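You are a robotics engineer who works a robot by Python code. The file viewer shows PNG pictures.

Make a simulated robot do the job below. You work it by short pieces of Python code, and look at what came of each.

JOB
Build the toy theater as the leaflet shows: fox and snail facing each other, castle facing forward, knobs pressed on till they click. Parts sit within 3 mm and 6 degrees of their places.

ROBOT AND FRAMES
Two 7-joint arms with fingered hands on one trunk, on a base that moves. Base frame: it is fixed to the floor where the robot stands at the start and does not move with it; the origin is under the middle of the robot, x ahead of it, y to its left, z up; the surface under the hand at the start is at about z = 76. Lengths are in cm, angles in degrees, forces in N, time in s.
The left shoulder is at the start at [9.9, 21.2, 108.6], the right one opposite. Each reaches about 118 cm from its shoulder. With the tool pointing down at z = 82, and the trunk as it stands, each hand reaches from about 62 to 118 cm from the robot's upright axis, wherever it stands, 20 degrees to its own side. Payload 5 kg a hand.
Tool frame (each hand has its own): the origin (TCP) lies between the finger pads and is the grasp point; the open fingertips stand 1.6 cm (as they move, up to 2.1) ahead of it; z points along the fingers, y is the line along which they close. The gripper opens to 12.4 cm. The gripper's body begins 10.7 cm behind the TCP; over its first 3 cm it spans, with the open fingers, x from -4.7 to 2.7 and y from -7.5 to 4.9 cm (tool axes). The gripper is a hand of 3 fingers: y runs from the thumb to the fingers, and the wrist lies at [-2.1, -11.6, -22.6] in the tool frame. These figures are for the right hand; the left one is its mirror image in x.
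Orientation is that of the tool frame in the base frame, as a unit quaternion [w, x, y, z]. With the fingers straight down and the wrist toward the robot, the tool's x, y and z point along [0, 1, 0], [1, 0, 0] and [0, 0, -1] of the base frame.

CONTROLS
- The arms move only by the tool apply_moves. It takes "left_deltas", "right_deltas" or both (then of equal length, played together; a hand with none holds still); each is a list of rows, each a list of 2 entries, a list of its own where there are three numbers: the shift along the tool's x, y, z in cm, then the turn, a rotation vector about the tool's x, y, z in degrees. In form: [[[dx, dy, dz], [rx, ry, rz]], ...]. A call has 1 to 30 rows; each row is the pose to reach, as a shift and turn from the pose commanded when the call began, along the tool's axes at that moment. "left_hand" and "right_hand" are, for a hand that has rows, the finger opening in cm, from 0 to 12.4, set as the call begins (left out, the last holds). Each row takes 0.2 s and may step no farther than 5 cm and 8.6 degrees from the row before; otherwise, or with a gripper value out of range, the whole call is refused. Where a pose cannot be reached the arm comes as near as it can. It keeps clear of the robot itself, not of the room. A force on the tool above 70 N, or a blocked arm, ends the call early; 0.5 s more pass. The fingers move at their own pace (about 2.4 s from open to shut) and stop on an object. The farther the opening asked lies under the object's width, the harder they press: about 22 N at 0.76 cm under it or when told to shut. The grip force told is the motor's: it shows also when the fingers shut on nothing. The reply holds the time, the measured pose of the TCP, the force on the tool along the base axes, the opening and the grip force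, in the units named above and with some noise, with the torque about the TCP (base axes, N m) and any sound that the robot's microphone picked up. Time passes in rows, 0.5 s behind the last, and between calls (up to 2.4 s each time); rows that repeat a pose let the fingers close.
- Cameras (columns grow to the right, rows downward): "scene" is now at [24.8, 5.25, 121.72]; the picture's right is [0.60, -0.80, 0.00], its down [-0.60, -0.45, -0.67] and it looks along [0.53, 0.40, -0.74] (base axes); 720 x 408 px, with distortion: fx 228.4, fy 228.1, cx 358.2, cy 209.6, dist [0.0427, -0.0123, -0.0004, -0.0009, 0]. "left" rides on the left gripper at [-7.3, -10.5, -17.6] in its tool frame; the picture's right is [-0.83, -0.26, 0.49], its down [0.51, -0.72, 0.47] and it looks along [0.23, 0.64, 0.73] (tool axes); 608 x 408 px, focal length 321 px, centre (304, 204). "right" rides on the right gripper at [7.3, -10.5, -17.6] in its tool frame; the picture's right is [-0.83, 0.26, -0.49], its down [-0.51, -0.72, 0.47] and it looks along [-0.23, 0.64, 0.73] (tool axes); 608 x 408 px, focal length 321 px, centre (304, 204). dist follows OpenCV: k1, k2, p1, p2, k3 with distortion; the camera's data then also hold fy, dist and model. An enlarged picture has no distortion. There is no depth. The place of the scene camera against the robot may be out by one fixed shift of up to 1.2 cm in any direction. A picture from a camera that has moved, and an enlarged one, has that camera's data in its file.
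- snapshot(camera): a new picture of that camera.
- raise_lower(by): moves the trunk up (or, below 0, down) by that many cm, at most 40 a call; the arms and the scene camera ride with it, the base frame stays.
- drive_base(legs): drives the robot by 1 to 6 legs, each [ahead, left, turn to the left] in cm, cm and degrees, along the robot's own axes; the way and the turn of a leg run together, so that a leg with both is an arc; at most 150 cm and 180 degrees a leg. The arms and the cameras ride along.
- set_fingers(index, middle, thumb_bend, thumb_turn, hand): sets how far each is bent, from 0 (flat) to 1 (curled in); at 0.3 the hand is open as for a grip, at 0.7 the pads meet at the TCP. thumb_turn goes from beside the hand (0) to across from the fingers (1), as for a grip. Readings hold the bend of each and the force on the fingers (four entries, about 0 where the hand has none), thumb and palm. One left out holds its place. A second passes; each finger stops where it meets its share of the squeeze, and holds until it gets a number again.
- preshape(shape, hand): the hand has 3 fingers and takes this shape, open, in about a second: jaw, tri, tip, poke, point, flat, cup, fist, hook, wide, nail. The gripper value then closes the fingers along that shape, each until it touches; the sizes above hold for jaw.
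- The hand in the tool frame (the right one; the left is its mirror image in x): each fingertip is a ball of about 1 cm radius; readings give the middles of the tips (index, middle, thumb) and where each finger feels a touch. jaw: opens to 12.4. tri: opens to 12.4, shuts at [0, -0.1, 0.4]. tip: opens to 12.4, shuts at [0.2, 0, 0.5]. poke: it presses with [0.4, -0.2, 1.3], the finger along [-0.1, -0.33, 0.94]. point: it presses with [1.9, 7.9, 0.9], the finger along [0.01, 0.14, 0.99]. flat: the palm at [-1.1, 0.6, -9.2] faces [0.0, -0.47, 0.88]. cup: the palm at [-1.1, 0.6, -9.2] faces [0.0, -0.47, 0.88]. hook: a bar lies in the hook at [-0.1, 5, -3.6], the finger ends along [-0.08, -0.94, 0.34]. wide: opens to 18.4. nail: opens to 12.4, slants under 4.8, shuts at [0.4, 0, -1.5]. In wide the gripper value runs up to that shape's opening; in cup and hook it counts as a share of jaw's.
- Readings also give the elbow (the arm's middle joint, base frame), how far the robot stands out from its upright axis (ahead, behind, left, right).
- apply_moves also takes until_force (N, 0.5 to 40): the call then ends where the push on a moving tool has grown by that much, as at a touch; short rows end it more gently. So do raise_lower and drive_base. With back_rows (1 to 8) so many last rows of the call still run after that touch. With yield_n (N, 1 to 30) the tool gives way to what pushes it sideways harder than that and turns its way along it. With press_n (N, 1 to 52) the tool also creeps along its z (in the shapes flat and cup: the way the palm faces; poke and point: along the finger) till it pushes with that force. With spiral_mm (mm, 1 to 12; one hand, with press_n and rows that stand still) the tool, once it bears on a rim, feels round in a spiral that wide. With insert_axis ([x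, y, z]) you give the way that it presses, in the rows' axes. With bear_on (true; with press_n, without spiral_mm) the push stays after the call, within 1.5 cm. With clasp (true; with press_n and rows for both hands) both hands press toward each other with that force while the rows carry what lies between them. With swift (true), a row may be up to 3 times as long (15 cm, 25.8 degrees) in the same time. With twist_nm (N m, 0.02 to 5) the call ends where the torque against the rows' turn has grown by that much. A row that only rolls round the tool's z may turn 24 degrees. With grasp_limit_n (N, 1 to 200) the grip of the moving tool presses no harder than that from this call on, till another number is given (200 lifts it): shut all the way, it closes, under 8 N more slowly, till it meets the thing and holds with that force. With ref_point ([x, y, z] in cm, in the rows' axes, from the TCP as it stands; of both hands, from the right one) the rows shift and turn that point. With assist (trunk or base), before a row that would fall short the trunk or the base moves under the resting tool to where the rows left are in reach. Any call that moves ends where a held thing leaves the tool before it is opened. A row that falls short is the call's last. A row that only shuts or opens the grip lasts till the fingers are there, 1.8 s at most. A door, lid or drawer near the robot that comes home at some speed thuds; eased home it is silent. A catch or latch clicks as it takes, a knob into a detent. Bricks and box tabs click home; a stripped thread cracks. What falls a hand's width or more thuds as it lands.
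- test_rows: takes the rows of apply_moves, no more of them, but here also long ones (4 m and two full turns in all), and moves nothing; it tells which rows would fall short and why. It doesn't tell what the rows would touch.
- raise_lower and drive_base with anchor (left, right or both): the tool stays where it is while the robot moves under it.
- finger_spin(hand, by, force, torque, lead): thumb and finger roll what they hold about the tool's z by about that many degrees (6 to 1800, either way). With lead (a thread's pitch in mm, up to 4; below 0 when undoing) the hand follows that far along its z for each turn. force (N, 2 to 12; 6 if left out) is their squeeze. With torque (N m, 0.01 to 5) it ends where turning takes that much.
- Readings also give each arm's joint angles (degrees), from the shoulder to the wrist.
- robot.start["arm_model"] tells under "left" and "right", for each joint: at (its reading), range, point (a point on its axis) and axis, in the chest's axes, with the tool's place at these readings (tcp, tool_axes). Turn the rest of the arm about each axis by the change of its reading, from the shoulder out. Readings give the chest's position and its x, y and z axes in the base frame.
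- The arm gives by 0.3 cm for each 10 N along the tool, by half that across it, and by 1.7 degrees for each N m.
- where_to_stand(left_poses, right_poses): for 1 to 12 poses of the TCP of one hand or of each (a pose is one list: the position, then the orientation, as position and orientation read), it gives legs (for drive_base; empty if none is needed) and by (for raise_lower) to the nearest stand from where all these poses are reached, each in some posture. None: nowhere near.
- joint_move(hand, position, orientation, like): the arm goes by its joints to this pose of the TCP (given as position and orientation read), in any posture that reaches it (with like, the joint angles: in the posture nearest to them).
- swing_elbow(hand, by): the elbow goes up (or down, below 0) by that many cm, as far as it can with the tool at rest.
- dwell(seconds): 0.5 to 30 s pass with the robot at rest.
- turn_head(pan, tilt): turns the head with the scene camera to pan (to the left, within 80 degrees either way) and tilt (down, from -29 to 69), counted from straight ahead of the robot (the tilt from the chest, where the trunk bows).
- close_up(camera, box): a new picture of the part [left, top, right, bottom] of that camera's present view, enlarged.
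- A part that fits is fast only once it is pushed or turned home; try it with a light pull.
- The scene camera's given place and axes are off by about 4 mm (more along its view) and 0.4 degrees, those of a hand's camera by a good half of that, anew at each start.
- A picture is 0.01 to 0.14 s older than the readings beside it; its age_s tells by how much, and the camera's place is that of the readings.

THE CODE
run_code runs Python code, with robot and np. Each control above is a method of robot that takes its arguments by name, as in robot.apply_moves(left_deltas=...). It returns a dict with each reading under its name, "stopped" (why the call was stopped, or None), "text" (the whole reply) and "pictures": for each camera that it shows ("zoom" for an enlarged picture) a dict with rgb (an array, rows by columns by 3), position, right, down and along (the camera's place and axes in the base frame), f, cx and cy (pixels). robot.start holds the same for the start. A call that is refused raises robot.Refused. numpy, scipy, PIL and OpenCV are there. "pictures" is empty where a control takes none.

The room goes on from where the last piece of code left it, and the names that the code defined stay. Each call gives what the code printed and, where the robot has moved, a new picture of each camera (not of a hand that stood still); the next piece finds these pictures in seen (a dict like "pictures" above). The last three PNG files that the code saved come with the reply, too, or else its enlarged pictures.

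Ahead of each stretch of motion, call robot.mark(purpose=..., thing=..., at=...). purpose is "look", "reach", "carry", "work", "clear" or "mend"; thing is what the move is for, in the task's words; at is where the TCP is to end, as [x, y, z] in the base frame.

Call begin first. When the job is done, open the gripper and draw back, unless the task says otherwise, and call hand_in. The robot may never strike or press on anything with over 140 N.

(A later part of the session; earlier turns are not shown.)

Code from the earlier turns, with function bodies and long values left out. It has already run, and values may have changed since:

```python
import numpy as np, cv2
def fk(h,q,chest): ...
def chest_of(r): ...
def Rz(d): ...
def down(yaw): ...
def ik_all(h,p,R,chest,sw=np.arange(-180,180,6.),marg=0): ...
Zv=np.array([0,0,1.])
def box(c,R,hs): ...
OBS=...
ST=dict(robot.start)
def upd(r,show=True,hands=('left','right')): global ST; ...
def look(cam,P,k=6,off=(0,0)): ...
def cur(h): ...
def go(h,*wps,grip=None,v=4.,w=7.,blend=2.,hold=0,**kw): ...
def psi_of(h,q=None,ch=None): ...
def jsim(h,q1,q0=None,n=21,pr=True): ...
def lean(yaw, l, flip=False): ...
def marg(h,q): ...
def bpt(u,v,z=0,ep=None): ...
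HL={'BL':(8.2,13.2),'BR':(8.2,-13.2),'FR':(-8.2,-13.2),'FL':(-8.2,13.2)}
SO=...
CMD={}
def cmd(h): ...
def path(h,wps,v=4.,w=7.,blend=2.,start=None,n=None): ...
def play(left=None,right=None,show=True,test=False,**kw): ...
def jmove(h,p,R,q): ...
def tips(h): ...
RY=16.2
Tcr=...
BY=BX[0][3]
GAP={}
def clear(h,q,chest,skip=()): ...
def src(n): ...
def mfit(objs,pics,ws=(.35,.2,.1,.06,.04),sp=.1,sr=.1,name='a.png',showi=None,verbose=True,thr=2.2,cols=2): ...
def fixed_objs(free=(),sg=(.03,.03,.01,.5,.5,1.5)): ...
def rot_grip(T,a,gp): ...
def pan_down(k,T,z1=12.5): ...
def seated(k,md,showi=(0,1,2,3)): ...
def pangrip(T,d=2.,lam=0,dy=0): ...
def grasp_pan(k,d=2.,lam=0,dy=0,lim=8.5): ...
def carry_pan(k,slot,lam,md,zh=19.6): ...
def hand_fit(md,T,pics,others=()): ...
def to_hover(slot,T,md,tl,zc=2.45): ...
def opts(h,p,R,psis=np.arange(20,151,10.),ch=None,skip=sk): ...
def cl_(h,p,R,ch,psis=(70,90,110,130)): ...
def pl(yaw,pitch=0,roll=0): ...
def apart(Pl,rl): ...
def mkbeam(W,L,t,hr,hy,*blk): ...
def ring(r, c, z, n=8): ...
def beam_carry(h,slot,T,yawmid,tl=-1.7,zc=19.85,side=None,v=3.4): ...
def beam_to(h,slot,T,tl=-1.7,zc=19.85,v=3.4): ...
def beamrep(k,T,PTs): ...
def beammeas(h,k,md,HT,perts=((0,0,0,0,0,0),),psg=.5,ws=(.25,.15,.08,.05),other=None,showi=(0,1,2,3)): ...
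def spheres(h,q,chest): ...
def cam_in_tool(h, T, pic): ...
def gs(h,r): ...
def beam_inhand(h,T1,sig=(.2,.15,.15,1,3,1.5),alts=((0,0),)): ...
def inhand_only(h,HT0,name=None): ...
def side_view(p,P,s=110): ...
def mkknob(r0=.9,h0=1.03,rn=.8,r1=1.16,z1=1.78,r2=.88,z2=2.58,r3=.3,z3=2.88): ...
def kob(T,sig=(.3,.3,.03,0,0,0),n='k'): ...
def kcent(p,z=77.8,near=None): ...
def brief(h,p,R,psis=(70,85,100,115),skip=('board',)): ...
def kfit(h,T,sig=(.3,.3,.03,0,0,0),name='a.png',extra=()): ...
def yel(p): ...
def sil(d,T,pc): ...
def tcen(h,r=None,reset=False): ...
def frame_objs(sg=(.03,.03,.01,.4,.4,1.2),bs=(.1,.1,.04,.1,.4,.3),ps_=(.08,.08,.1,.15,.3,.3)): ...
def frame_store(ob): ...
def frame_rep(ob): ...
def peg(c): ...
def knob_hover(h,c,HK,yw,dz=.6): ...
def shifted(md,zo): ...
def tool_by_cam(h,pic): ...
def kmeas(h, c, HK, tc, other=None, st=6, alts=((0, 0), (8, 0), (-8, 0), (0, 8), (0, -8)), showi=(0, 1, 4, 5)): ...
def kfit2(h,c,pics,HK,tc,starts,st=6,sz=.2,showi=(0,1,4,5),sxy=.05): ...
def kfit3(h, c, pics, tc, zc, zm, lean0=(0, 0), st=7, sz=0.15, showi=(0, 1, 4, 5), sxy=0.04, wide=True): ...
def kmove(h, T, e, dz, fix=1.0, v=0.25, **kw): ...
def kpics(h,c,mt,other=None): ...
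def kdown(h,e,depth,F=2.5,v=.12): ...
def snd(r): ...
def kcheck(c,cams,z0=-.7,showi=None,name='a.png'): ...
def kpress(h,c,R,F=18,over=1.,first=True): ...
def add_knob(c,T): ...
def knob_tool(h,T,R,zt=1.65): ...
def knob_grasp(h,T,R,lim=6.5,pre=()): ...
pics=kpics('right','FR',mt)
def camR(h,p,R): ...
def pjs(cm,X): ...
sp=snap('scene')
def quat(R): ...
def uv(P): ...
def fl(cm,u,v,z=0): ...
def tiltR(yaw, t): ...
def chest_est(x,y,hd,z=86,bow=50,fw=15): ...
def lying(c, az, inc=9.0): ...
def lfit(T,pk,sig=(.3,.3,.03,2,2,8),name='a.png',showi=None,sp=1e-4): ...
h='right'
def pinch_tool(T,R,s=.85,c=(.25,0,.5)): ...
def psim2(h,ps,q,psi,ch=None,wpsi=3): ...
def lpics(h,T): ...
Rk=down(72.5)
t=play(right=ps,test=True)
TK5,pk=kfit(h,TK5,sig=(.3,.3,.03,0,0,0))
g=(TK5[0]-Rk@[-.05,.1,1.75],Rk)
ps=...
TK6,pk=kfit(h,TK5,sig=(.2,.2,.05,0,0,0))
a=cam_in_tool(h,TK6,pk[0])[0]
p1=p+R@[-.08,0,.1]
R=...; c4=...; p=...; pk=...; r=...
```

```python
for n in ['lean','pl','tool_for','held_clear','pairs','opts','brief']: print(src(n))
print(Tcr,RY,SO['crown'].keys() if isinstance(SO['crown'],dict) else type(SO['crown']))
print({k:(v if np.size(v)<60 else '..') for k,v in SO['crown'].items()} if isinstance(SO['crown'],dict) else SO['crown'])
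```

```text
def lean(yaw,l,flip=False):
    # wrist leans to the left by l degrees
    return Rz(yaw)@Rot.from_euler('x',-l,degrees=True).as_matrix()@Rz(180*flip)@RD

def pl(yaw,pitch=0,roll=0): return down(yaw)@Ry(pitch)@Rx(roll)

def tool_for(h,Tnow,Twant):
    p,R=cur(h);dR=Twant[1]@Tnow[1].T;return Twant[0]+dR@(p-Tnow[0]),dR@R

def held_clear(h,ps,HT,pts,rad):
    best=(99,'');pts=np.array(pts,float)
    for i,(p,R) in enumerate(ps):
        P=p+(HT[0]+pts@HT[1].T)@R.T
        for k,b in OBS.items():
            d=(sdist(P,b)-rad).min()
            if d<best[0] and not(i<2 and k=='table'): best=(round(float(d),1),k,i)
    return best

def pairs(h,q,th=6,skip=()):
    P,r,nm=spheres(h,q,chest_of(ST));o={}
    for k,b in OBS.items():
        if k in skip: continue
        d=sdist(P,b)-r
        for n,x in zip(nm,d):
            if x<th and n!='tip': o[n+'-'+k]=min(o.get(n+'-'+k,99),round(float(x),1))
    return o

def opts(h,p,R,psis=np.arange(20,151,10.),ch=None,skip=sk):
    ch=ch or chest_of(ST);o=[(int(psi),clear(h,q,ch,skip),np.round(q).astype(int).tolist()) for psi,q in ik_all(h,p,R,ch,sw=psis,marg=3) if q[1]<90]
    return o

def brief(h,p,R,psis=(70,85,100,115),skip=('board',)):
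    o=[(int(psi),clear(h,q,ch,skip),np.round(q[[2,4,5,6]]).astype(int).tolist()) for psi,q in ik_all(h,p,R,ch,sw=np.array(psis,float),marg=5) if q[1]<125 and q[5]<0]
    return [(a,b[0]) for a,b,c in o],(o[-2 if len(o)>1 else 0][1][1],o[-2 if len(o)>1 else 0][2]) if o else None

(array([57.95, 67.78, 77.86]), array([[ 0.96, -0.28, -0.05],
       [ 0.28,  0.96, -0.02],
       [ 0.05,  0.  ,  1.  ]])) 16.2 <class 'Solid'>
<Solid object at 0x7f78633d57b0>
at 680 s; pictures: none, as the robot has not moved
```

```python
S=SO['crown']
print(np.round(S.pr[0][0],2).tolist() if isinstance(S.pr[0],(tuple,list)) else type(S.pr[0]),len(S.pr));print(S.segs.reshape(-1,3).min(0),S.segs.reshape(-1,3).max(0))
OBS['kFL']=box(bpt(*HL['FL'],17.7+1.45),Rz(BY),[1.15,1.15,1.45])
GAP['right']=3.2;GAP['left']=3.
def best(h,p,R,ch,skip=(),psis=np.arange(20,131,10.)):
    o=[(clear(h,q,ch,skip)[0],int(ps),round(marg(h,q)),int(q[3]),clear(h,q,ch,skip)[1]) for ps,q in ik_all(h,p,R,ch,sw=psis,marg=5) if q[1]<125 and q[5]<0]
    if not o: return None
    b=max(o,key=lambda x:(min(x[0],4),x[2]));return b,[x[1] for x in o if x[0]>min(b[0],4)-.7][::max(1,len([x for x in o if x[0]>min(b[0],4)-.7])-1)]
K1=np.array([88.71,32.55,77.78]);crp=Tcr[0]+[0,0,2.8]
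for st in ((14.58,-5.31,27.5),(10,-3,27.5),(10,3,22),(7,8,22),(14,2,22),(4,14,22)):
    ch=chest_est(*st,138.3,6.5,-2);print(st,uv(st))
    print('  FL',best('right',peg('FL')+[0,0,1],down(18),ch,skip=('postFL','kFL','bred','L','red')))
    print('  BL',best('right',peg('BL')+[0,0,1],down(18),ch,skip=('postBL','bblue','L','back')))
    for yw in (-20,0,20,45,70): print('  K1 R',yw,best('right',K1,down(yw),ch),'| L',best('left',K1,down(yw),ch))
    print('  crown L',best('left',crp,lean(RY,-22,1),ch),best('left',crp,lean(RY,0,1),ch),'R',best('right',crp,lean(RY,-22,1),ch))
GAP.clear()
```

```text
[[2.4, 0.0], [2.55, 3.55], [0.9, 1.85], [-0.0, 4.1], [-0.9, 1.85], [-2.55, 3.55], [-2.4, 0.0], [-1.2, 0.0], [-1.2, -1.02], [-1.02, -1.2], [1.02, -1.2], [1.2, -1.02], [1.2, 0.0]] 1
[-0.3  -2.55 -1.2 ] [0.3  2.55 4.1 ]
(14.58, -5.31, 27.5) [ 12. -10.]
  FL None
  BL ((9.0, 80, 21, 123, 'tip-treeL'), [20, 130])
  K1 R -20 ((1.3, 80, 27, 46, 'tip-rack'), [70, 130]) | L ((1.4, 80, 39, 49, 'tip-rack'), [70, 130])
  K1 R 0 ((1.2, 80, 33, 55, 'knuck-wall'), [70, 130]) | L ((1.0, 80, 40, 56, 'knuck-wall'), [70, 130])
  K1 R 20 ((1.2, 80, 38, 60, 'knuck-wall'), [70, 130]) | L ((1.2, 80, 39, 59, 'knuck-wall'), [20, 130])
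  K1 R 45 ((1.0, 80, 41, 59, 'knuck-wall'), [60, 130]) | L ((1.3, 70, 34, 57, 'knuck-wall'), [20, 130])
  K1 R 70 ((1.2, 90, 41, 52, 'tip-rack'), [60, 130]) | L ((1.3, 70, 27, 47, 'tip-rack'), [20, 130])
  crown L None ((5.9, 70, 9, 13, 'fore-leaf'), [20, 130]) R None
(10, -3, 27.5) [ 8. -6.]
  FL None
  BL ((9.0, 70, 23, 120, 'tip-treeL'), [20, 130])
  K1 R -20 ((1.3, 70, 27, 40, 'tip-rack'), [60, 130]) | L ((1.4, 80, 30, 35, 'tip-rack'), [50, 130])
  K1 R 0 ((1.2, 80, 34, 50, 'knuck-wall'), [70, 130]) | L ((1.0, 70, 32, 45, 'knuck-wall'), [60, 130])
  K1 R 20 ((1.2, 80, 39, 54, 'knuck-wall'), [70, 130]) | L ((1.2, 70, 31, 48, 'knuck-wall'), [20, 130])
  K1 R 45 ((1.0, 80, 41, 53, 'knuck-wall'), [60, 130]) | L ((1.3, 70, 26, 44, 'knuck-wall'), [20, 130])
  K1 R 70 ((1.2, 90, 40, 44, 'tip-rack'), [50, 130]) | L ((1.3, 70, 16, 28, 'tip-rack'), [20, 130])
  crown L None None R None
(10, 3, 22) [10. -1.]
  FL None
  BL ((8.8, 60, 21, 122, 'fore-kFR'), [20, 120])
  K1 R -20 ((1.3, 70, 29, 48, 'fore-postBL'), [70, 130]) | L ((1.4, 80, 37, 48, 'tip-rack'), [70, 130])
  K1 R 0 ((1.2, 80, 35, 56, 'knuck-wall'), [80, 130]) | L ((1.0, 80, 38, 55, 'knuck-wall'), [70, 130])
  K1 R 20 ((1.2, 80, 39, 59, 'knuck-wall'), [80, 130]) | L ((1.2, 80, 36, 56, 'knuck-wall'), [70, 130])
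  K1 R 45 ((1.0, 80, 42, 57, 'knuck-wall'), [70, 130]) | L ((1.3, 80, 31, 52, 'knuck-wall'), [70, 130])
  K1 R 70 ((1.2, 80, 40, 47, 'tip-rack'), [60, 130]) | L ((1.3, 70, 22, 39, 'tip-rack'), [20, 130])
  crown L ((6.9, 110, 14, 43, 'knuck-table'), [90, 130]) None R None
(7, 8, 22) [9. 5.]
  FL None
  BL ((7.9, 50, 21, 122, 'fore-kFR'), [20, 120])
  K1 R -20 ((1.3, 70, 34, 51, 'fore-postBL'), [70, 130]) | L ((1.4, 80, 30, 41, 'tip-rack'), [60, 130])
  K1 R 0 ((1.2, 80, 40, 57, 'knuck-wall'), [80, 130]) | L ((1.0, 80, 31, 47, 'knuck-wall'), [60, 130])
  K1 R 20 ((1.2, 80, 44, 59, 'knuck-wall'), [80, 130]) | L ((1.2, 80, 29, 48, 'knuck-wall'), [70, 130])
  K1 R 45 ((1.0, 90, 46, 56, 'knuck-wall'), [70, 130]) | L ((1.3, 70, 22, 42, 'knuck-wall'), [60, 130])
  K1 R 70 ((1.2, 80, 43, 46, 'tip-rack'), [60, 130]) | L ((1.3, 70, 9, 18, 'tip-rack'), [30, 130])
  crown L ((6.9, 120, 16, 42, 'knuck-table'), [90, 130]) None R None
(14, 2, 22) [14. -3.]
  FL None
  BL ((4.8, 50, 17, 126, 'fore-kFR'), [20, 130])
  K1 R -20 ((1.3, 80, 31, 55, 'tip-rack'), [70, 130]) | L ((1.4, 80, 43, 59, 'tip-rack'), [70, 130])
  K1 R 0 ((1.2, 80, 36, 62, 'knuck-wall'), [80, 130]) | L ((1.0, 80, 44, 64, 'knuck-wall'), [70, 130])
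  K1 R 20 ((1.2, 80, 40, 65, 'knuck-wall'), [70, 130]) | L ((1.2, 80, 42, 66, 'knuck-wall'), [70, 130])
  K1 R 45 ((1.0, 80, 43, 64, 'knuck-wall'), [70, 130]) | L ((1.3, 80, 37, 62, 'knuck-wall'), [70, 130])
  K1 R 70 ((1.2, 80, 42, 56, 'tip-rack'), [60, 130]) | L ((1.3, 70, 29, 53, 'tip-rack'), [20, 130])
  crown L ((6.9, 120, 17, 53, 'knuck-table'), [90, 130]) None R None
(4, 14, 22) [ 9. 12.]
  FL None
  BL ((8.4, 40, 22, 121, 'fore-bblock'), [20, 120])
  K1 R -20 ((1.3, 80, 40, 53, 'tip-rack'), [70, 130]) | L ((1.4, 70, 20, 29, 'tip-rack'), [30, 130])
  K1 R 0 ((1.2, 80, 45, 59, 'knuck-wall'), [80, 130]) | L ((1.0, 70, 22, 37, 'knuck-wall'), [50, 130])
  K1 R 20 ((1.2, 90, 49, 60, 'knuck-wall'), [80, 130]) | L ((1.2, 70, 19, 37, 'knuck-wall'), [50, 130])
  K1 R 45 ((1.0, 90, 50, 56, 'knuck-wall'), [70, 130]) | L ((1.3, 70, 10, 24, 'knuck-wall'), [30, 130])
  K1 R 70 ((1.2, 60, 42, 44, 'tip-rack'), [60, 120]) | L None
  crown L ((6.9, 120, 17, 40, 'knuck-table'), [90, 130]) None R None
at 680 s; pictures: none, as the robot has not moved
```

```python
GAP['right']=3.2;GAP['left']=3.;slot=bpt(-8.2,0,18.5+2.9)
def bq(h,p,R,ch,psi,skip=()):
    return [(np.round(q).astype(int).tolist(),clear(h,q,ch,skip)) for ps,q in ik_all(h,p,R,ch,sw=np.array([float(psi)]),marg=3) if q[1]<125 and q[5]<0]
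for st in ((12,1,22),(11,4,20),(14,2,22)):
    ch=chest_est(*st,138.3,6.5,-2);print(st,uv(st))
    for yw in (-70,-40,45,70,90,108): print('  FL R',yw,bq('right',peg('FL')+[0,0,1],down(yw),ch,80,skip=('postFL','kFL','bred','L','red')))
    print('  FL L 18',bq('left',peg('FL')+[0,0,1],down(18),ch,80,skip=('postFL','kFL','bred','L','red')))
    for yw in (18,50): print('  BL R',yw,bq('right',peg('BL')+[0,0,1],down(yw),ch,80,skip=('postBL','bblue','L','back')),' K1',bq('right',K1,down(yw),ch,85))
    print('  crown L',bq('left',crp,lean(RY,-22,1),ch,110),'slot',bq('left',slot,lean(BY,-22,1),ch,90,skip=('bblock','bred')))
GAP.clear()
```

```text
(12, 1, 22) [12. -4.]
  FL R -70 []
  FL R -40 []
  FL R 45 []
  FL R 70 [([58, 58, -76, 140, 42, -61, 35], (7.3, 'tip-bblock'))]
  FL R 90 [([58, 59, -73, 135, 61, -55, 6], (6.8, 'tip-bblock'))]
  FL R 108 [([60, 57, -73, 130, 78, -56, -20], (6.7, 'tip-bblock'))]
  FL L 18 [([76, 25, -98, 134, 29, -101, 102], (8.2, 'fing-bblock'))]
  BL R 18 [([70, 45, -83, 124, 31, -85, 83], (9.0, 'tip-treeL'))]  K1 [([70, 15, -92, 60, 33, -52, 73], (1.2, 'knuck-wall'))]
  BL R 50 [([67, 50, -78, 122, 42, -63, 47], (8.7, 'tip-treeL'))]  K1 [([69, 18, -90, 58, 56, -35, 26], (1.1, 'knuck-wall'))]
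  crown L [([78, 29, -108, 47, 88, -100, -158], (6.9, 'knuck-table'))] slot [([86, -7, -100, 79, 117, -103, -87], (3.7, 'tip-red'))]
(11, 4, 20) [12. -0.]
  FL R -70 []
  FL R -40 []
  FL R 45 []
  FL R 70 [([55, 61, -72, 139, 46, -59, 29], (7.3, 'tip-bblock'))]
  FL R 90 [([55, 60, -70, 134, 65, -55, 0], (6.8, 'tip-bblock'))]
  FL R 108 [([58, 59, -71, 129, 81, -57, -25], (6.7, 'tip-bblock'))]
  FL L 18 [([76, 22, -98, 132, 30, -103, 105], (8.2, 'fing-bblock'))]
  BL R 18 [([69, 46, -82, 124, 32, -83, 80], (9.0, 'tip-treeL'))]  K1 [([70, 15, -92, 61, 34, -51, 71], (1.2, 'knuck-wall'))]
  BL R 50 [([66, 52, -76, 121, 44, -62, 43], (8.7, 'tip-treeL'))]  K1 [([69, 18, -90, 58, 58, -34, 22], (1.1, 'knuck-wall'))]
  crown L [([78, 31, -109, 51, 89, -100, -154], (6.9, 'knuck-table'))] slot [([86, -9, -100, 76, 117, -102, -87], (3.7, 'tip-red'))]
(14, 2, 22) [14. -3.]
  FL R -70 []
  FL R -40 []
  FL R 45 []
  FL R 70 []
  FL R 90 [([56, 60, -73, 138, 59, -55, 8], (6.8, 'tip-bblock'))]
  FL R 108 [([58, 58, -73, 133, 76, -56, -18], (6.7, 'tip-bblock'))]
  FL L 18 [([76, 24, -100, 136, 28, -103, 105], (8.2, 'fing-bblock'))]
  BL R 18 [([69, 46, -83, 127, 30, -87, 85], (9.0, 'tip-treeL'))]  K1 [([69, 17, -93, 66, 31, -54, 75], (1.2, 'knuck-wall'))]
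  BL R 50 [([66, 52, -78, 125, 41, -64, 49], (8.7, 'tip-treeL'))]  K1 [([69, 20, -90, 63, 51, -36, 31], (1.1, 'knuck-wall'))]
  crown L [([79, 33, -109, 54, 88, -100, -155], (6.9, 'knuck-table'))] slot [([86, -7, -100, 82, 117, -101, -85], (3.7, 'tip-red'))]
at 680 s; pictures: none, as the robot has not moved
```

```python
OBS.pop('kFL');hv=knob_hover(h,'FL',(np.r_[c4,1.17],Rk),90,.8)
robot.mark(purpose='carry',thing='knob (third of four) to the front left peg',at=list(np.round(hv[0],1)))
r=robot.raise_lower(by=40);upd(r);CMD.clear();gs(h,r);print(r['chest position'],r['trunk travel left (down, up)'],r.get('heard'),psi_of(h))
x,y,hd=ST['robot x, y, heading'];STAND=(12.,1.,22.)
rel=Rz(STAND[2]).T@(hv[0]-[STAND[0],STAND[1],0]);print(rel)
pc=np.array([x,y,0])+Rz(hd)@(rel+[2,-2,6]);Rc=down(90-STAND[2]+hd);p,R=cmd(h)
ps=path(h,[((p+pc)/2+Rz(hd)@[6,-4,0],down(72.5+40),4.),(pc,Rc,4.)],blend=3.);print(len(ps));o=psim2(h,ps,np.array(ST['right_joint angles']),psi_of(h));print([x and (int(x[0]),np.round(x[1]).astype(int).tolist()) for x in o[::3]]);print(play(right=ps,test=True))
```

```text
t 685.6 stopped None {'right_touch': [[0.57, 0.68, 0.33], [-0.72, 0.73, 0.32], [-0.02, -0.77, 0.29]], 'right hand out of reach, approached as far as the arm can': 'row 1'}
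  left p [-144.53, 85.3, 101.72] F [-0.2, 0.1, -0.7] T [-0.02, -0.01, -0.01] gap 0.0 gf 6.9 el [-146.63, 37.67, 148.87] q [45.0, 109.9, -70.5, 119.9, 45.8, -33.1, 71.2]
  right p [-62.92, 99.74, 43.31] F [-0.4, 0.2, -0.5] T [0.05, 0.03, -0.02] gap 0.94 gf 6.0 el [-54.63, 52.73, 90.64] q [13.1, 6.0, -22.2, 56.3, -27.9, -34.3, 60.3]
 F [-0.4, 0.2, -0.5] gap 0.94 gf 6.0 bend [0.69, 0.68, 0.65, 1.0] touch [[0.57, 0.68, 0.33], [-0.72, 0.73, 0.32], [-0.02, -0.77, 0.29]]
  tips [[1.26, 1.2, 0.46], [-1.26, 1.23, 0.5], [0.01, -1.74, 0.23]] ff [2.8, 4.2, 5.7]
[-79.14, 42.43, 138.04] [-56.3, 0.0] None 15
[40.68 -7.49 99.62]
20
[(16, [12, 7, -22, 59, -26, -35, 58]), (21, [8, 12, -22, 78, -9, -42, 36]), (27, [6, 19, -21, 96, 9, -52, 15]), (31, [7, 24, -18, 109, 24, -63, -1]), (34, [9, 28, -18, 121, 36, -76, -9]), (35, [16, 30, -17, 131, 49, -88, -13]), (35, [24, 31, -18, 136, 60, -97, -13])]
every row is in reach
right fingertips at the last pose, as now bent (base frame): [[-71.3, 86.0, 105.4], [-70.4, 88.2, 105.4], [-68.2, 86.0, 105.6]]
at 686 s; pictures: scene, right, left
```

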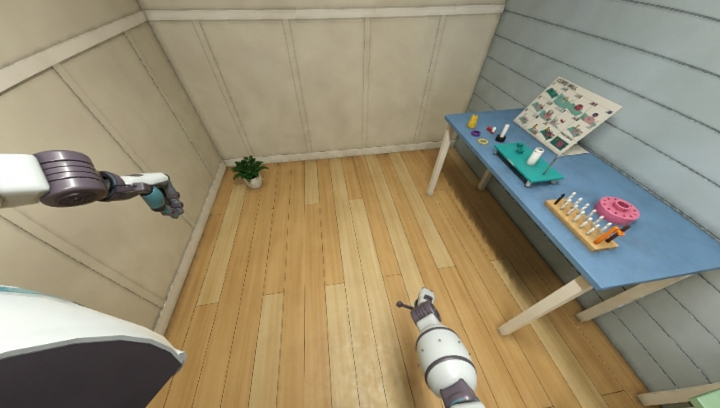

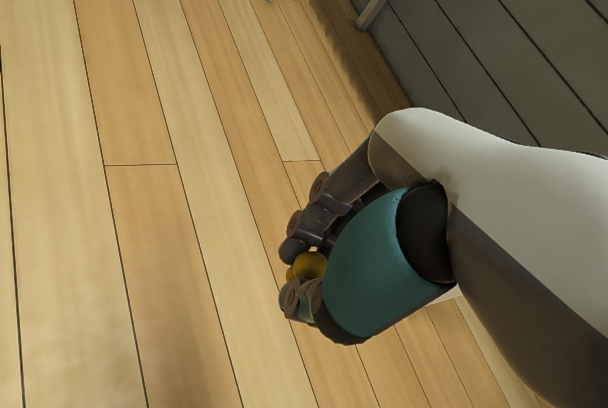

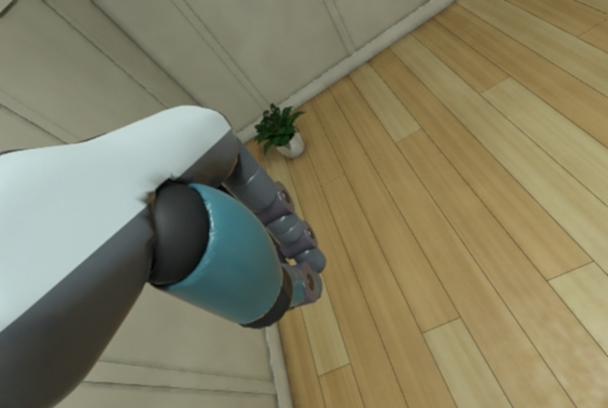

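```python
q0=np.array(ST['right_joint angles']);qq=[q for _,q in ik_all(h,pc,Rc,chest_of(ST),sw=np.array([85.])) if q[1]<125 and q[5]<0];qc=min(qq,key=lambda q:np.abs(q-q0).sum());print(np.round(qc));jsim(h,qc)
dev=[];
for s_ in np.linspace(0,1,9):
    pp,RR=fk(h,q0+(qc-q0)*s_,chest_of(ST))[:2];dd=(pc-p)/np.linalg.norm(pc-p);dev.append((round(np.linalg.norm(np.cross(pp-p,dd))),round(np.degrees(np.arccos(-RR[2,2])))))
print(dev)
if max(d_[0] for d_ in dev)<19:
    r=jmove(h,pc,Rc,qc);gs(h,r);print(r['stands out'])
```

```text
[ 74.  62. -79. 136.  72. -54.   6.]
min (42.0, 'upper-table') [[-62.8, 99.7, 43.2], [-64.3, 117.8, 64.7], [-69.1, 122.4, 83.9], [-73.1, 116.3, 96.4], [-73.2, 103.4, 102.5], [-69.8, 86.6, 105.6]]
code358:4: RuntimeWarning: invalid value encountered in arccos
  pp,RR=fk(h,q0+(qc-q0)*s_,chest_of(ST))[:2];dd=(pc-p)/np.linalg.norm(pc-p);dev.append((round(np.linalg.norm(np.cross(pp-p,dd))),round(np.degrees(np.arccos(-RR[2,2])))))
Traceback (most recent call last):
  File "code358", line 4, in <module>
    pp,RR=fk(h,q0+(qc-q0)*s_,chest_of(ST))[:2];dd=(pc-p)/np.linalg.norm(pc-p);dev.append((round(np.linalg.norm(np.cross(pp-p,dd))),round(np.degrees(np.arccos(-RR[2,2])))))
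                                                                                                                                   ~~~~~^^^^^^^^^^^^^^^^^^^^^^^^^^^^^^^^^
ValueError: cannot convert float NaN to integer
at 686 s; pictures: none, as the robot has not moved
```

```python
pm=(p+pc)/2+Rz(hd)@[4,0,0];Rm=down(115);qm=min([q for _,q in ik_all(h,pm,Rm,chest_of(ST),sw=np.array([50.])) if q[1]<125 and q[5]<0],key=lambda q:np.abs(q-q0).sum());print(np.round(qm))
def jdev(h,qa,qb):
    pa=fk(h,qa,chest_of(ST))[0];pb=fk(h,qb,chest_of(ST))[0];dd=(pb-pa)/np.linalg.norm(pb-pa);o=[]
    for s_ in np.linspace(0,1,9):
        pp,RR=fk(h,qa+(qb-qa)*s_,chest_of(ST))[:2];o.append((round(np.linalg.norm(np.cross(pp-pa,dd))),round(np.degrees(np.arccos(np.clip(-RR[2,2],-1,1))))))
    return o
print(jdev(h,q0,qm),jdev(h,qm,qc))
if max(d_[0] for d_ in jdev(h,q0,qm)+jdev(h,qm,qc))<19:
    r=jmove(h,pm,Rm,qm);gs(h,r)
    if not r['stopped']: r=jmove(h,pc,Rc,qc);gs(h,r);print(r['stands out'])
```

```text
[ 16.  36. -39. 109.  22. -56.  21.]
[(0, 0), (4, 2), (6, 3), (8, 3), (8, 4), (8, 3), (6, 3), (3, 2), (0, 0)] [(0, 0), (4, 3), (6, 5), (8, 5), (8, 5), (7, 5), (5, 4), (3, 2), (0, 0)]
t 688.2 stopped None {'right_touch': [[0.6, 0.67, 0.27], [-0.73, 0.67, 0.41], [0.03, -0.79, 0.34]]}
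  right p [-66.34, 97.22, 74.48] F [-0.7, 0.6, -0.4] T [-0.04, 0.06, -0.01] gap 0.94 gf 6.7 el [-31.54, 52.88, 98.7] q [15.8, 36.2, -38.6, 108.8, 21.5, -56.4, 20.3]
  err [0.01 0.05 0.02] 0.12203797146136001 psi 49 (42.3, 'upper-table')
 F [-0.7, 0.6, -0.4] gap 0.94 gf 6.7 bend [0.69, 0.69, 0.66, 1.0] touch [[0.6, 0.67, 0.27], [-0.73, 0.67, 0.41], [0.03, -0.79, 0.34]]
  tips [[1.19, 1.12, 0.55], [-1.18, 1.22, 0.45], [0.01, -1.74, 0.23]] ff [2.7, 4.0, 5.3]
t 692.1 stopped None {'right_touch': [[0.66, 0.73, 0.29], [-0.72, 0.68, 0.39], [0.03, -0.79, 0.31]]}
  right p [-69.89, 86.59, 105.62] F [-0.7, -0.1, -0.1] T [-0.01, 0.05, 0.01] gap 0.93 gf 6.1 el [-17.29, 67.18, 128.02] q [71.1, 62.2, -76.7, 136.0, 72.4, -54.9, 4.8]
  err [-0.1  -0.01  0.  ] 0.2125529551280593 psi 84 (50.4, 'upper-table')
 F [-0.7, -0.1, -0.1] gap 0.93 gf 6.1 bend [0.69, 0.69, 0.66, 1.0] touch [[0.66, 0.73, 0.29], [-0.72, 0.68, 0.39], [0.03, -0.79, 0.31]]
  tips [[1.19, 1.12, 0.55], [-1.18, 1.22, 0.45], [0.01, -1.74, 0.23]] ff [2.7, 4.0, 5.1]
[47.4, 26.0, 77.4, 69.8]
at 692 s; pictures: scene, right
```

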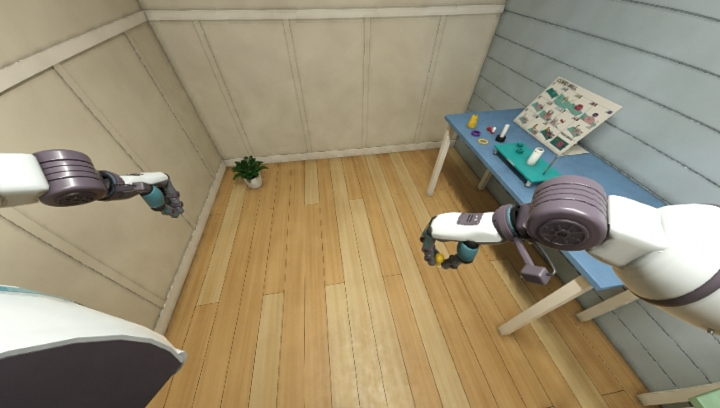

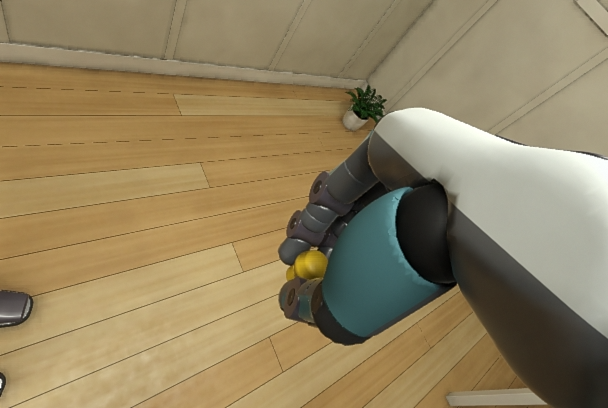

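```python
def leg_to(tx,ty,th):
    x,y,hd=ST['robot x, y, heading'];d=(Rz(hd).T@[tx-x,ty-y,0])[:2];a=np.radians(th-hd)
    V=np.array([[np.sin(a),-(1-np.cos(a))],[1-np.cos(a),np.sin(a)]])/a if abs(a)>1e-4 else np.eye(2);return [float(v) for v in np.linalg.solve(V,d)]+[float(th-hd)]
def sweep(leg):
    x,y,hd=ST['robot x, y, heading'];c0=chest_of(ST);o=[]
    for s_ in np.linspace(0.01,1,12):
        a=np.radians(leg[2]*s_);V=np.array([[np.sin(a),-(1-np.cos(a))],[1-np.cos(a),np.sin(a)]])/a if abs(a)>1e-4 else np.eye(2);d=Rz(hd)@np.r_[V@np.array(leg[:2])*s_,0];Q=Rz(leg[2]*s_);B=np.array([x,y,0])
        ch=(B+d+Q@(c0[0]-B),Q@c0[1]);o.append((np.round((B+d)[:2]).tolist(),[clear(hh,np.array(ST[hh+'_joint angles']),ch) for hh in ('left','right')]))
    print(o[::4],min(v[1][0] for v in o),min(v[1][1] for v in o))
P1=np.array(STAND[:2])-35*np.array([np.cos(np.radians(22)),np.sin(np.radians(22))]);leg=leg_to(*P1,22);print(leg);sweep(leg)
r=robot.drive_base(legs=[leg]);upd(r);CMD.clear();print(r['robot x, y, heading'],r.get('heard'));gs(h,r)
leg=leg_to(*STAND);print(leg);sweep(leg)
```

```text
[-14.269538792640859, -85.07894271277132, -67.9]
[([-79.0, 44.0], [(99, ''), (50.1, 'upper-table')]), ([-50.0, 32.0], [(82.2, 'fing-blue'), (31.4, 'upper-leaf')]), ([-29.0, 9.0], [(43.4, 'tip-blue'), (30.5, 'tip-leaf')])] (31.5, 'knuck-table') (29.0, 'tip-leaf')
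t 700.1 stopped None {'right_touch': [[0.63, 0.67, 0.3], [-0.7, 0.71, 0.4], [-0.03, -0.81, 0.28]], 'cut short': 'leg 1'}
  left p [-7.84, 64.47, 101.88] F [0.7, 0.1, 0.8] T [-0.01, -0.01, 0.01] gap 0.0 gf 6.2 el [-53.21, 47.81, 149.02] q [45.0, 110.0, -70.5, 119.9, 45.8, -33.1, 71.2]
  right p [21.87, -4.13, 105.55] F [-0.9, -0.3, -0.1] T [-0.02, -0.02, -0.02] gap 0.93 gf 6.2 el [23.89, -60.16, 127.59] q [71.1, 62.2, -76.7, 136.0, 72.4, -54.9, 4.8]
[-21.15, -11.33, 22.4] None
 F [-0.9, -0.3, -0.1] gap 0.93 gf 6.2 bend [0.69, 0.69, 0.66, 1.0] touch [[0.63, 0.67, 0.3], [-0.7, 0.71, 0.4], [-0.03, -0.81, 0.28]]
  tips [[1.19, 1.12, 0.55], [-1.18, 1.22, 0.45], [0.01, -1.74, 0.23]] ff [2.6, 4.0, 5.1]
[35.35145857901328, -1.1094400253550594, -0.3999999999999986]
[([-21.0, -11.0], [(31.7, 'knuck-table'), (30.2, 'knuck-postFL')]), ([-9.0, -7.0], [(28.2, 'knuck-leaf'), (19.0, 'tip-postFL')]), ([3.0, -2.0], [(17.3, 'knuck-leaf'), (8.5, 'tip-postFL')])] (9.4, 'tip-leaf') (6.4, 'tip-postFL')
at 700 s; pictures: scene, right, left
```

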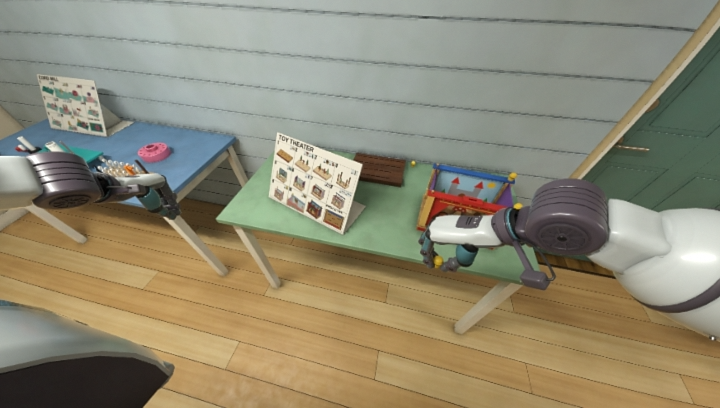

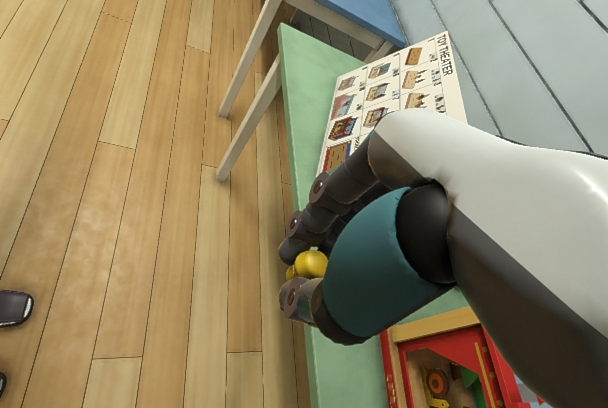

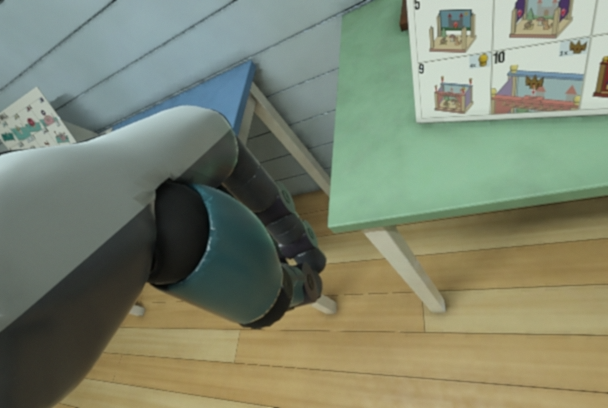

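```python
print(r['text'][-420:])
pics=[look('scene',bpt(0,0,12),3.5),look('scene',peg('BL'),6)];mfit(fixed_objs(),pics,ws=(1.,.6,.35,.2,.1),sp=.6,sr=.5);print(pics[0]['dc'])
```

```text
, -0.81, 0.28]]
right_joint angles: [71.1, 62.2, -76.7, 136.0, 72.4, -54.9, 4.8]
right_elbow: [23.89, -60.16, 127.59]
trunk travel left (down, up): [-56.4, 0.0]
robot x, y, heading: [-21.15, -11.33, 22.4]
stands out: [47.4, 26.0, 77.5, 69.8]
chest position: [-22.66, -12.2, 138.18]
chest axes: [[0.9196, 0.3757, -0.115], [-0.3783, 0.9257, -0.0005], [0.1063, 0.0439, 0.9934]]
head pan, tilt: [14.9, 48.1]
cut short: leg 1
Traceback (most recent call last):
  File "code361", line 2, in <module>
    pics=[look('scene',bpt(0,0,12),3.5),look('scene',peg('BL'),6)];mfit(fixed_objs(),pics,ws=(1.,.6,.35,.2,.1),sp=.6,sr=.5);print(pics[0]['dc'])
          ~~~~^^^^^^^^^^^^^^^^^^^^^^^^^
  File "code10", line 14, in look
    s=snap(cam);u,v=proj(cp(s),P)[0];return tag(zoom(cam,u+off[0],v+off[1],k),cam)
                         ~~^^^
  File "code45", line 6, in cp
    return _cp(p,cal,sd)
  File "code43", line 18, in cp
    if s.any(): Q=Rz(s[2]);pos=Q@(pos-PIV)+PIV+[s[0],s[1],0];M=Q@M
       ^^^^^
AttributeError: 'float' object has no attribute 'any'
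at 700 s; pictures: none, as the robot has not moved
```

```python
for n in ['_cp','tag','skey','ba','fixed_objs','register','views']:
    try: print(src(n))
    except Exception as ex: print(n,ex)
print(sp.keys(),{k:v for k,v in sp['st'].items() if not k.startswith(('left','right'))});print(STAND)
```

```text
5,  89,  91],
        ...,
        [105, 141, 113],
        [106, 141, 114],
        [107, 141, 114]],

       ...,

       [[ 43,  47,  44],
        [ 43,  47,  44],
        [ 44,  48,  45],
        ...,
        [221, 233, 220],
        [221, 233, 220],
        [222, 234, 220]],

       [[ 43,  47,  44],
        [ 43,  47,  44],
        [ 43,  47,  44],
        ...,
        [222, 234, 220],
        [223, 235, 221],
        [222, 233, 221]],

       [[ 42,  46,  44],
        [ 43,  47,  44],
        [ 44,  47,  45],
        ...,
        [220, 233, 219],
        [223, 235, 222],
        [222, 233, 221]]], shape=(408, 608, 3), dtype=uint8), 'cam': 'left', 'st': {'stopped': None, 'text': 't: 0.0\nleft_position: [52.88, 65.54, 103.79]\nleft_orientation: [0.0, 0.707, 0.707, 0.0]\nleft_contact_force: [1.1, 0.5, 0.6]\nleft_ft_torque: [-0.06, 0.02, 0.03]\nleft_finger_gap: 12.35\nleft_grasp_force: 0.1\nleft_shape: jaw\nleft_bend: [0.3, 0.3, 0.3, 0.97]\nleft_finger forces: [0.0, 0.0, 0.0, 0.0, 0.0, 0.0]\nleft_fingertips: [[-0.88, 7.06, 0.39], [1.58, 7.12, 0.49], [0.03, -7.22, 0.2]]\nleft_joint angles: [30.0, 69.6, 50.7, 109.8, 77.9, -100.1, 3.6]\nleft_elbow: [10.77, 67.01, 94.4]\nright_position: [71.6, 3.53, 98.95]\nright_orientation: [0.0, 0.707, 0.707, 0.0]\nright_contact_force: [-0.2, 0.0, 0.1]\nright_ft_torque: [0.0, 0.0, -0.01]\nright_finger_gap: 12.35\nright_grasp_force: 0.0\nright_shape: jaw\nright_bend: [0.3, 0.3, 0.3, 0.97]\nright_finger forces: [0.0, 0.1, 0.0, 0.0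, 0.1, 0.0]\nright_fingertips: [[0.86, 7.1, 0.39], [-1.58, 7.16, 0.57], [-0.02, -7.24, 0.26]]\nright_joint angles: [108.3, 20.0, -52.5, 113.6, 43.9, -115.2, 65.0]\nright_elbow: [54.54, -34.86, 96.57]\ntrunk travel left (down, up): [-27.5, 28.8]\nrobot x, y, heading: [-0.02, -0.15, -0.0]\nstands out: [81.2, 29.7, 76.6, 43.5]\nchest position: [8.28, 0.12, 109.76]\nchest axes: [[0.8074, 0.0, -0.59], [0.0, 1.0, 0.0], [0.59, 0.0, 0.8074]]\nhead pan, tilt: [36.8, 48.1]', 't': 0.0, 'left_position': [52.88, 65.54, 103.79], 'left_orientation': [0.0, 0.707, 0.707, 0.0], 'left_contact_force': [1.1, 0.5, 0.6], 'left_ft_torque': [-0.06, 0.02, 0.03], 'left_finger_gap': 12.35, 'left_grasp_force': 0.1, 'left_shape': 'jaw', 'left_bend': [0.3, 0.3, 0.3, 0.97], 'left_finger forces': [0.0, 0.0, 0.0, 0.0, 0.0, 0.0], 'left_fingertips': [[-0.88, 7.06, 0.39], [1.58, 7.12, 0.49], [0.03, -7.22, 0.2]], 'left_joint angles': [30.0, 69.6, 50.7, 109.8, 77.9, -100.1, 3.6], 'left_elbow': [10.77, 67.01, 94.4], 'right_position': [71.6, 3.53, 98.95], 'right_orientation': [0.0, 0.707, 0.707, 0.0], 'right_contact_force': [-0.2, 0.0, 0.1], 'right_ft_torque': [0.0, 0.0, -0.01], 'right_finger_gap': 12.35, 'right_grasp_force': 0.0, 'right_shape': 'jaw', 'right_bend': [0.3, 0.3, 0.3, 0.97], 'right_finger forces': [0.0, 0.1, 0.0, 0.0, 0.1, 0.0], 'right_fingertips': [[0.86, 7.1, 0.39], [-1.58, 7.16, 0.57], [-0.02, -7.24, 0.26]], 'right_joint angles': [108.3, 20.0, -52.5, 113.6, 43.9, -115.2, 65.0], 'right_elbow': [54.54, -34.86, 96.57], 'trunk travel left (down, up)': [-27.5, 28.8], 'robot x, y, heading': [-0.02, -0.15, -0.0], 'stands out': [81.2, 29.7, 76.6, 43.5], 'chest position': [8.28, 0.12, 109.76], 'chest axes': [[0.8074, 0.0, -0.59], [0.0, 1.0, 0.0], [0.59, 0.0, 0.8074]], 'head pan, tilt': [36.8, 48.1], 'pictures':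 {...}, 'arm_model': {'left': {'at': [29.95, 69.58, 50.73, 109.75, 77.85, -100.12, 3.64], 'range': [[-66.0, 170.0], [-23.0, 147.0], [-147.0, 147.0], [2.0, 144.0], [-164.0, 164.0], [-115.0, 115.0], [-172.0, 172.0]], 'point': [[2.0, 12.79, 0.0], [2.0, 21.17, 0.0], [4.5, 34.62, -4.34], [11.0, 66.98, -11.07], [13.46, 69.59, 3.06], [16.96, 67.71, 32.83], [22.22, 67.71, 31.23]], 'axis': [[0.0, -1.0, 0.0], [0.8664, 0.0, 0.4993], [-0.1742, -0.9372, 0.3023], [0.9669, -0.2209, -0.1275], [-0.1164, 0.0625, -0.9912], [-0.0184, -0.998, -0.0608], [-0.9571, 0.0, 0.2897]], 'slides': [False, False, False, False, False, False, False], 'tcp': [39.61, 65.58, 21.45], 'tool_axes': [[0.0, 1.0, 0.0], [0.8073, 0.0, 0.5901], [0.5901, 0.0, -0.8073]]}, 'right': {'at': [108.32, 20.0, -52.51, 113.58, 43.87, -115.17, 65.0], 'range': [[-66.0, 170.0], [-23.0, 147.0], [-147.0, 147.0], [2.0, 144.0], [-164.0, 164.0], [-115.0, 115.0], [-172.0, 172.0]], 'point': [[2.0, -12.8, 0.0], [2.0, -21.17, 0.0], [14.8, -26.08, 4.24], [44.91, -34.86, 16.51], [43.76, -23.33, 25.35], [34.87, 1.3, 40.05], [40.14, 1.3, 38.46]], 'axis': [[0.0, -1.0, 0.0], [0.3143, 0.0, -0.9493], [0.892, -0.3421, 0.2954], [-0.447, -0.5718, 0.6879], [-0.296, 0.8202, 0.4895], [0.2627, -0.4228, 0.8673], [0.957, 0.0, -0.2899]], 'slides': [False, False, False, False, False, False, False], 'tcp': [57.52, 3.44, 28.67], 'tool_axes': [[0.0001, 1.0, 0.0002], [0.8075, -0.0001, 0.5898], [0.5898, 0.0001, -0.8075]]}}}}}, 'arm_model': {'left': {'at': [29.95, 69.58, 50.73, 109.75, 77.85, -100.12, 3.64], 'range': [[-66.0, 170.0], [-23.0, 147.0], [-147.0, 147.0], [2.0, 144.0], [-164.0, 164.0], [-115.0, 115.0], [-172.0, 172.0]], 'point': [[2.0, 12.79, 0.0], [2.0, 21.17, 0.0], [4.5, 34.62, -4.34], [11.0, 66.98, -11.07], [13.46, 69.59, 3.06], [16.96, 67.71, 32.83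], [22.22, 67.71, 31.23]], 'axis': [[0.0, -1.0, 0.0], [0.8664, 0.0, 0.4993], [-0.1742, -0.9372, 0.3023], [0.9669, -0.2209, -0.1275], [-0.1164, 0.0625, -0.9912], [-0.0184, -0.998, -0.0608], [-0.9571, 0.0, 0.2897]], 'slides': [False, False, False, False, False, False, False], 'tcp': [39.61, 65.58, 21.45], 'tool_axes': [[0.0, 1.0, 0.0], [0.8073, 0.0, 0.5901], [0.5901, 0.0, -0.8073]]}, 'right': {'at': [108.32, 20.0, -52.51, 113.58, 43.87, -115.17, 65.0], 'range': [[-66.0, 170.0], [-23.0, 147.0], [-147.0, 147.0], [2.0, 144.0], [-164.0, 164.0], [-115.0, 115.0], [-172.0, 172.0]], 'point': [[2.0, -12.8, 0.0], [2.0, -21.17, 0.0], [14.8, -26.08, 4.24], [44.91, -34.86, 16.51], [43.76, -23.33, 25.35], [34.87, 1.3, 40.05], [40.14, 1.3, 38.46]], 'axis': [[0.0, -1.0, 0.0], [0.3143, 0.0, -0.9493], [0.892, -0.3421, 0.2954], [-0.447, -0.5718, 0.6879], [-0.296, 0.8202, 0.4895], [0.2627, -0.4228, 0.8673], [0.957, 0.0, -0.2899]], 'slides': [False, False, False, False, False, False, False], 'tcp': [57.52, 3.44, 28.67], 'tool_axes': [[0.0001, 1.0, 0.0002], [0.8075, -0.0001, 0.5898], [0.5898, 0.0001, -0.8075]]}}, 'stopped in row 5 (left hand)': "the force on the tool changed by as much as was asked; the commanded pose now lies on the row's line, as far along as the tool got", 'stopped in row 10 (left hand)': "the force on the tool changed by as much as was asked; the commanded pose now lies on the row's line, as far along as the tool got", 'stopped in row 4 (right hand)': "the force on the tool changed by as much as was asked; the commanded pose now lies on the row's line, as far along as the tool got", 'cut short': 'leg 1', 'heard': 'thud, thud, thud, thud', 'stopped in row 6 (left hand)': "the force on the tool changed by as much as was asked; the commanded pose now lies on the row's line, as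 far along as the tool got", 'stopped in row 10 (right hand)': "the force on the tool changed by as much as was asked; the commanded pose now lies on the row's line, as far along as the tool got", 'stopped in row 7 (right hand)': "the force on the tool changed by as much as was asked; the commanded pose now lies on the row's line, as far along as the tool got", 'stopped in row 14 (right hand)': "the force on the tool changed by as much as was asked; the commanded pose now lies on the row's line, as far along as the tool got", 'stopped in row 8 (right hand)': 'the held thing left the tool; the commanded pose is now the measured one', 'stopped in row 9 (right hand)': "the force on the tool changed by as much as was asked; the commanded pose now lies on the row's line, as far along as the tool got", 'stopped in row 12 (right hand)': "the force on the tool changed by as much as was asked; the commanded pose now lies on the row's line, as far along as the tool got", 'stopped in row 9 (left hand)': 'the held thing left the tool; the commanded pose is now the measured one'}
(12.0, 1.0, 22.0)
at 700 s; pictures: none, as the robot has not moved
```

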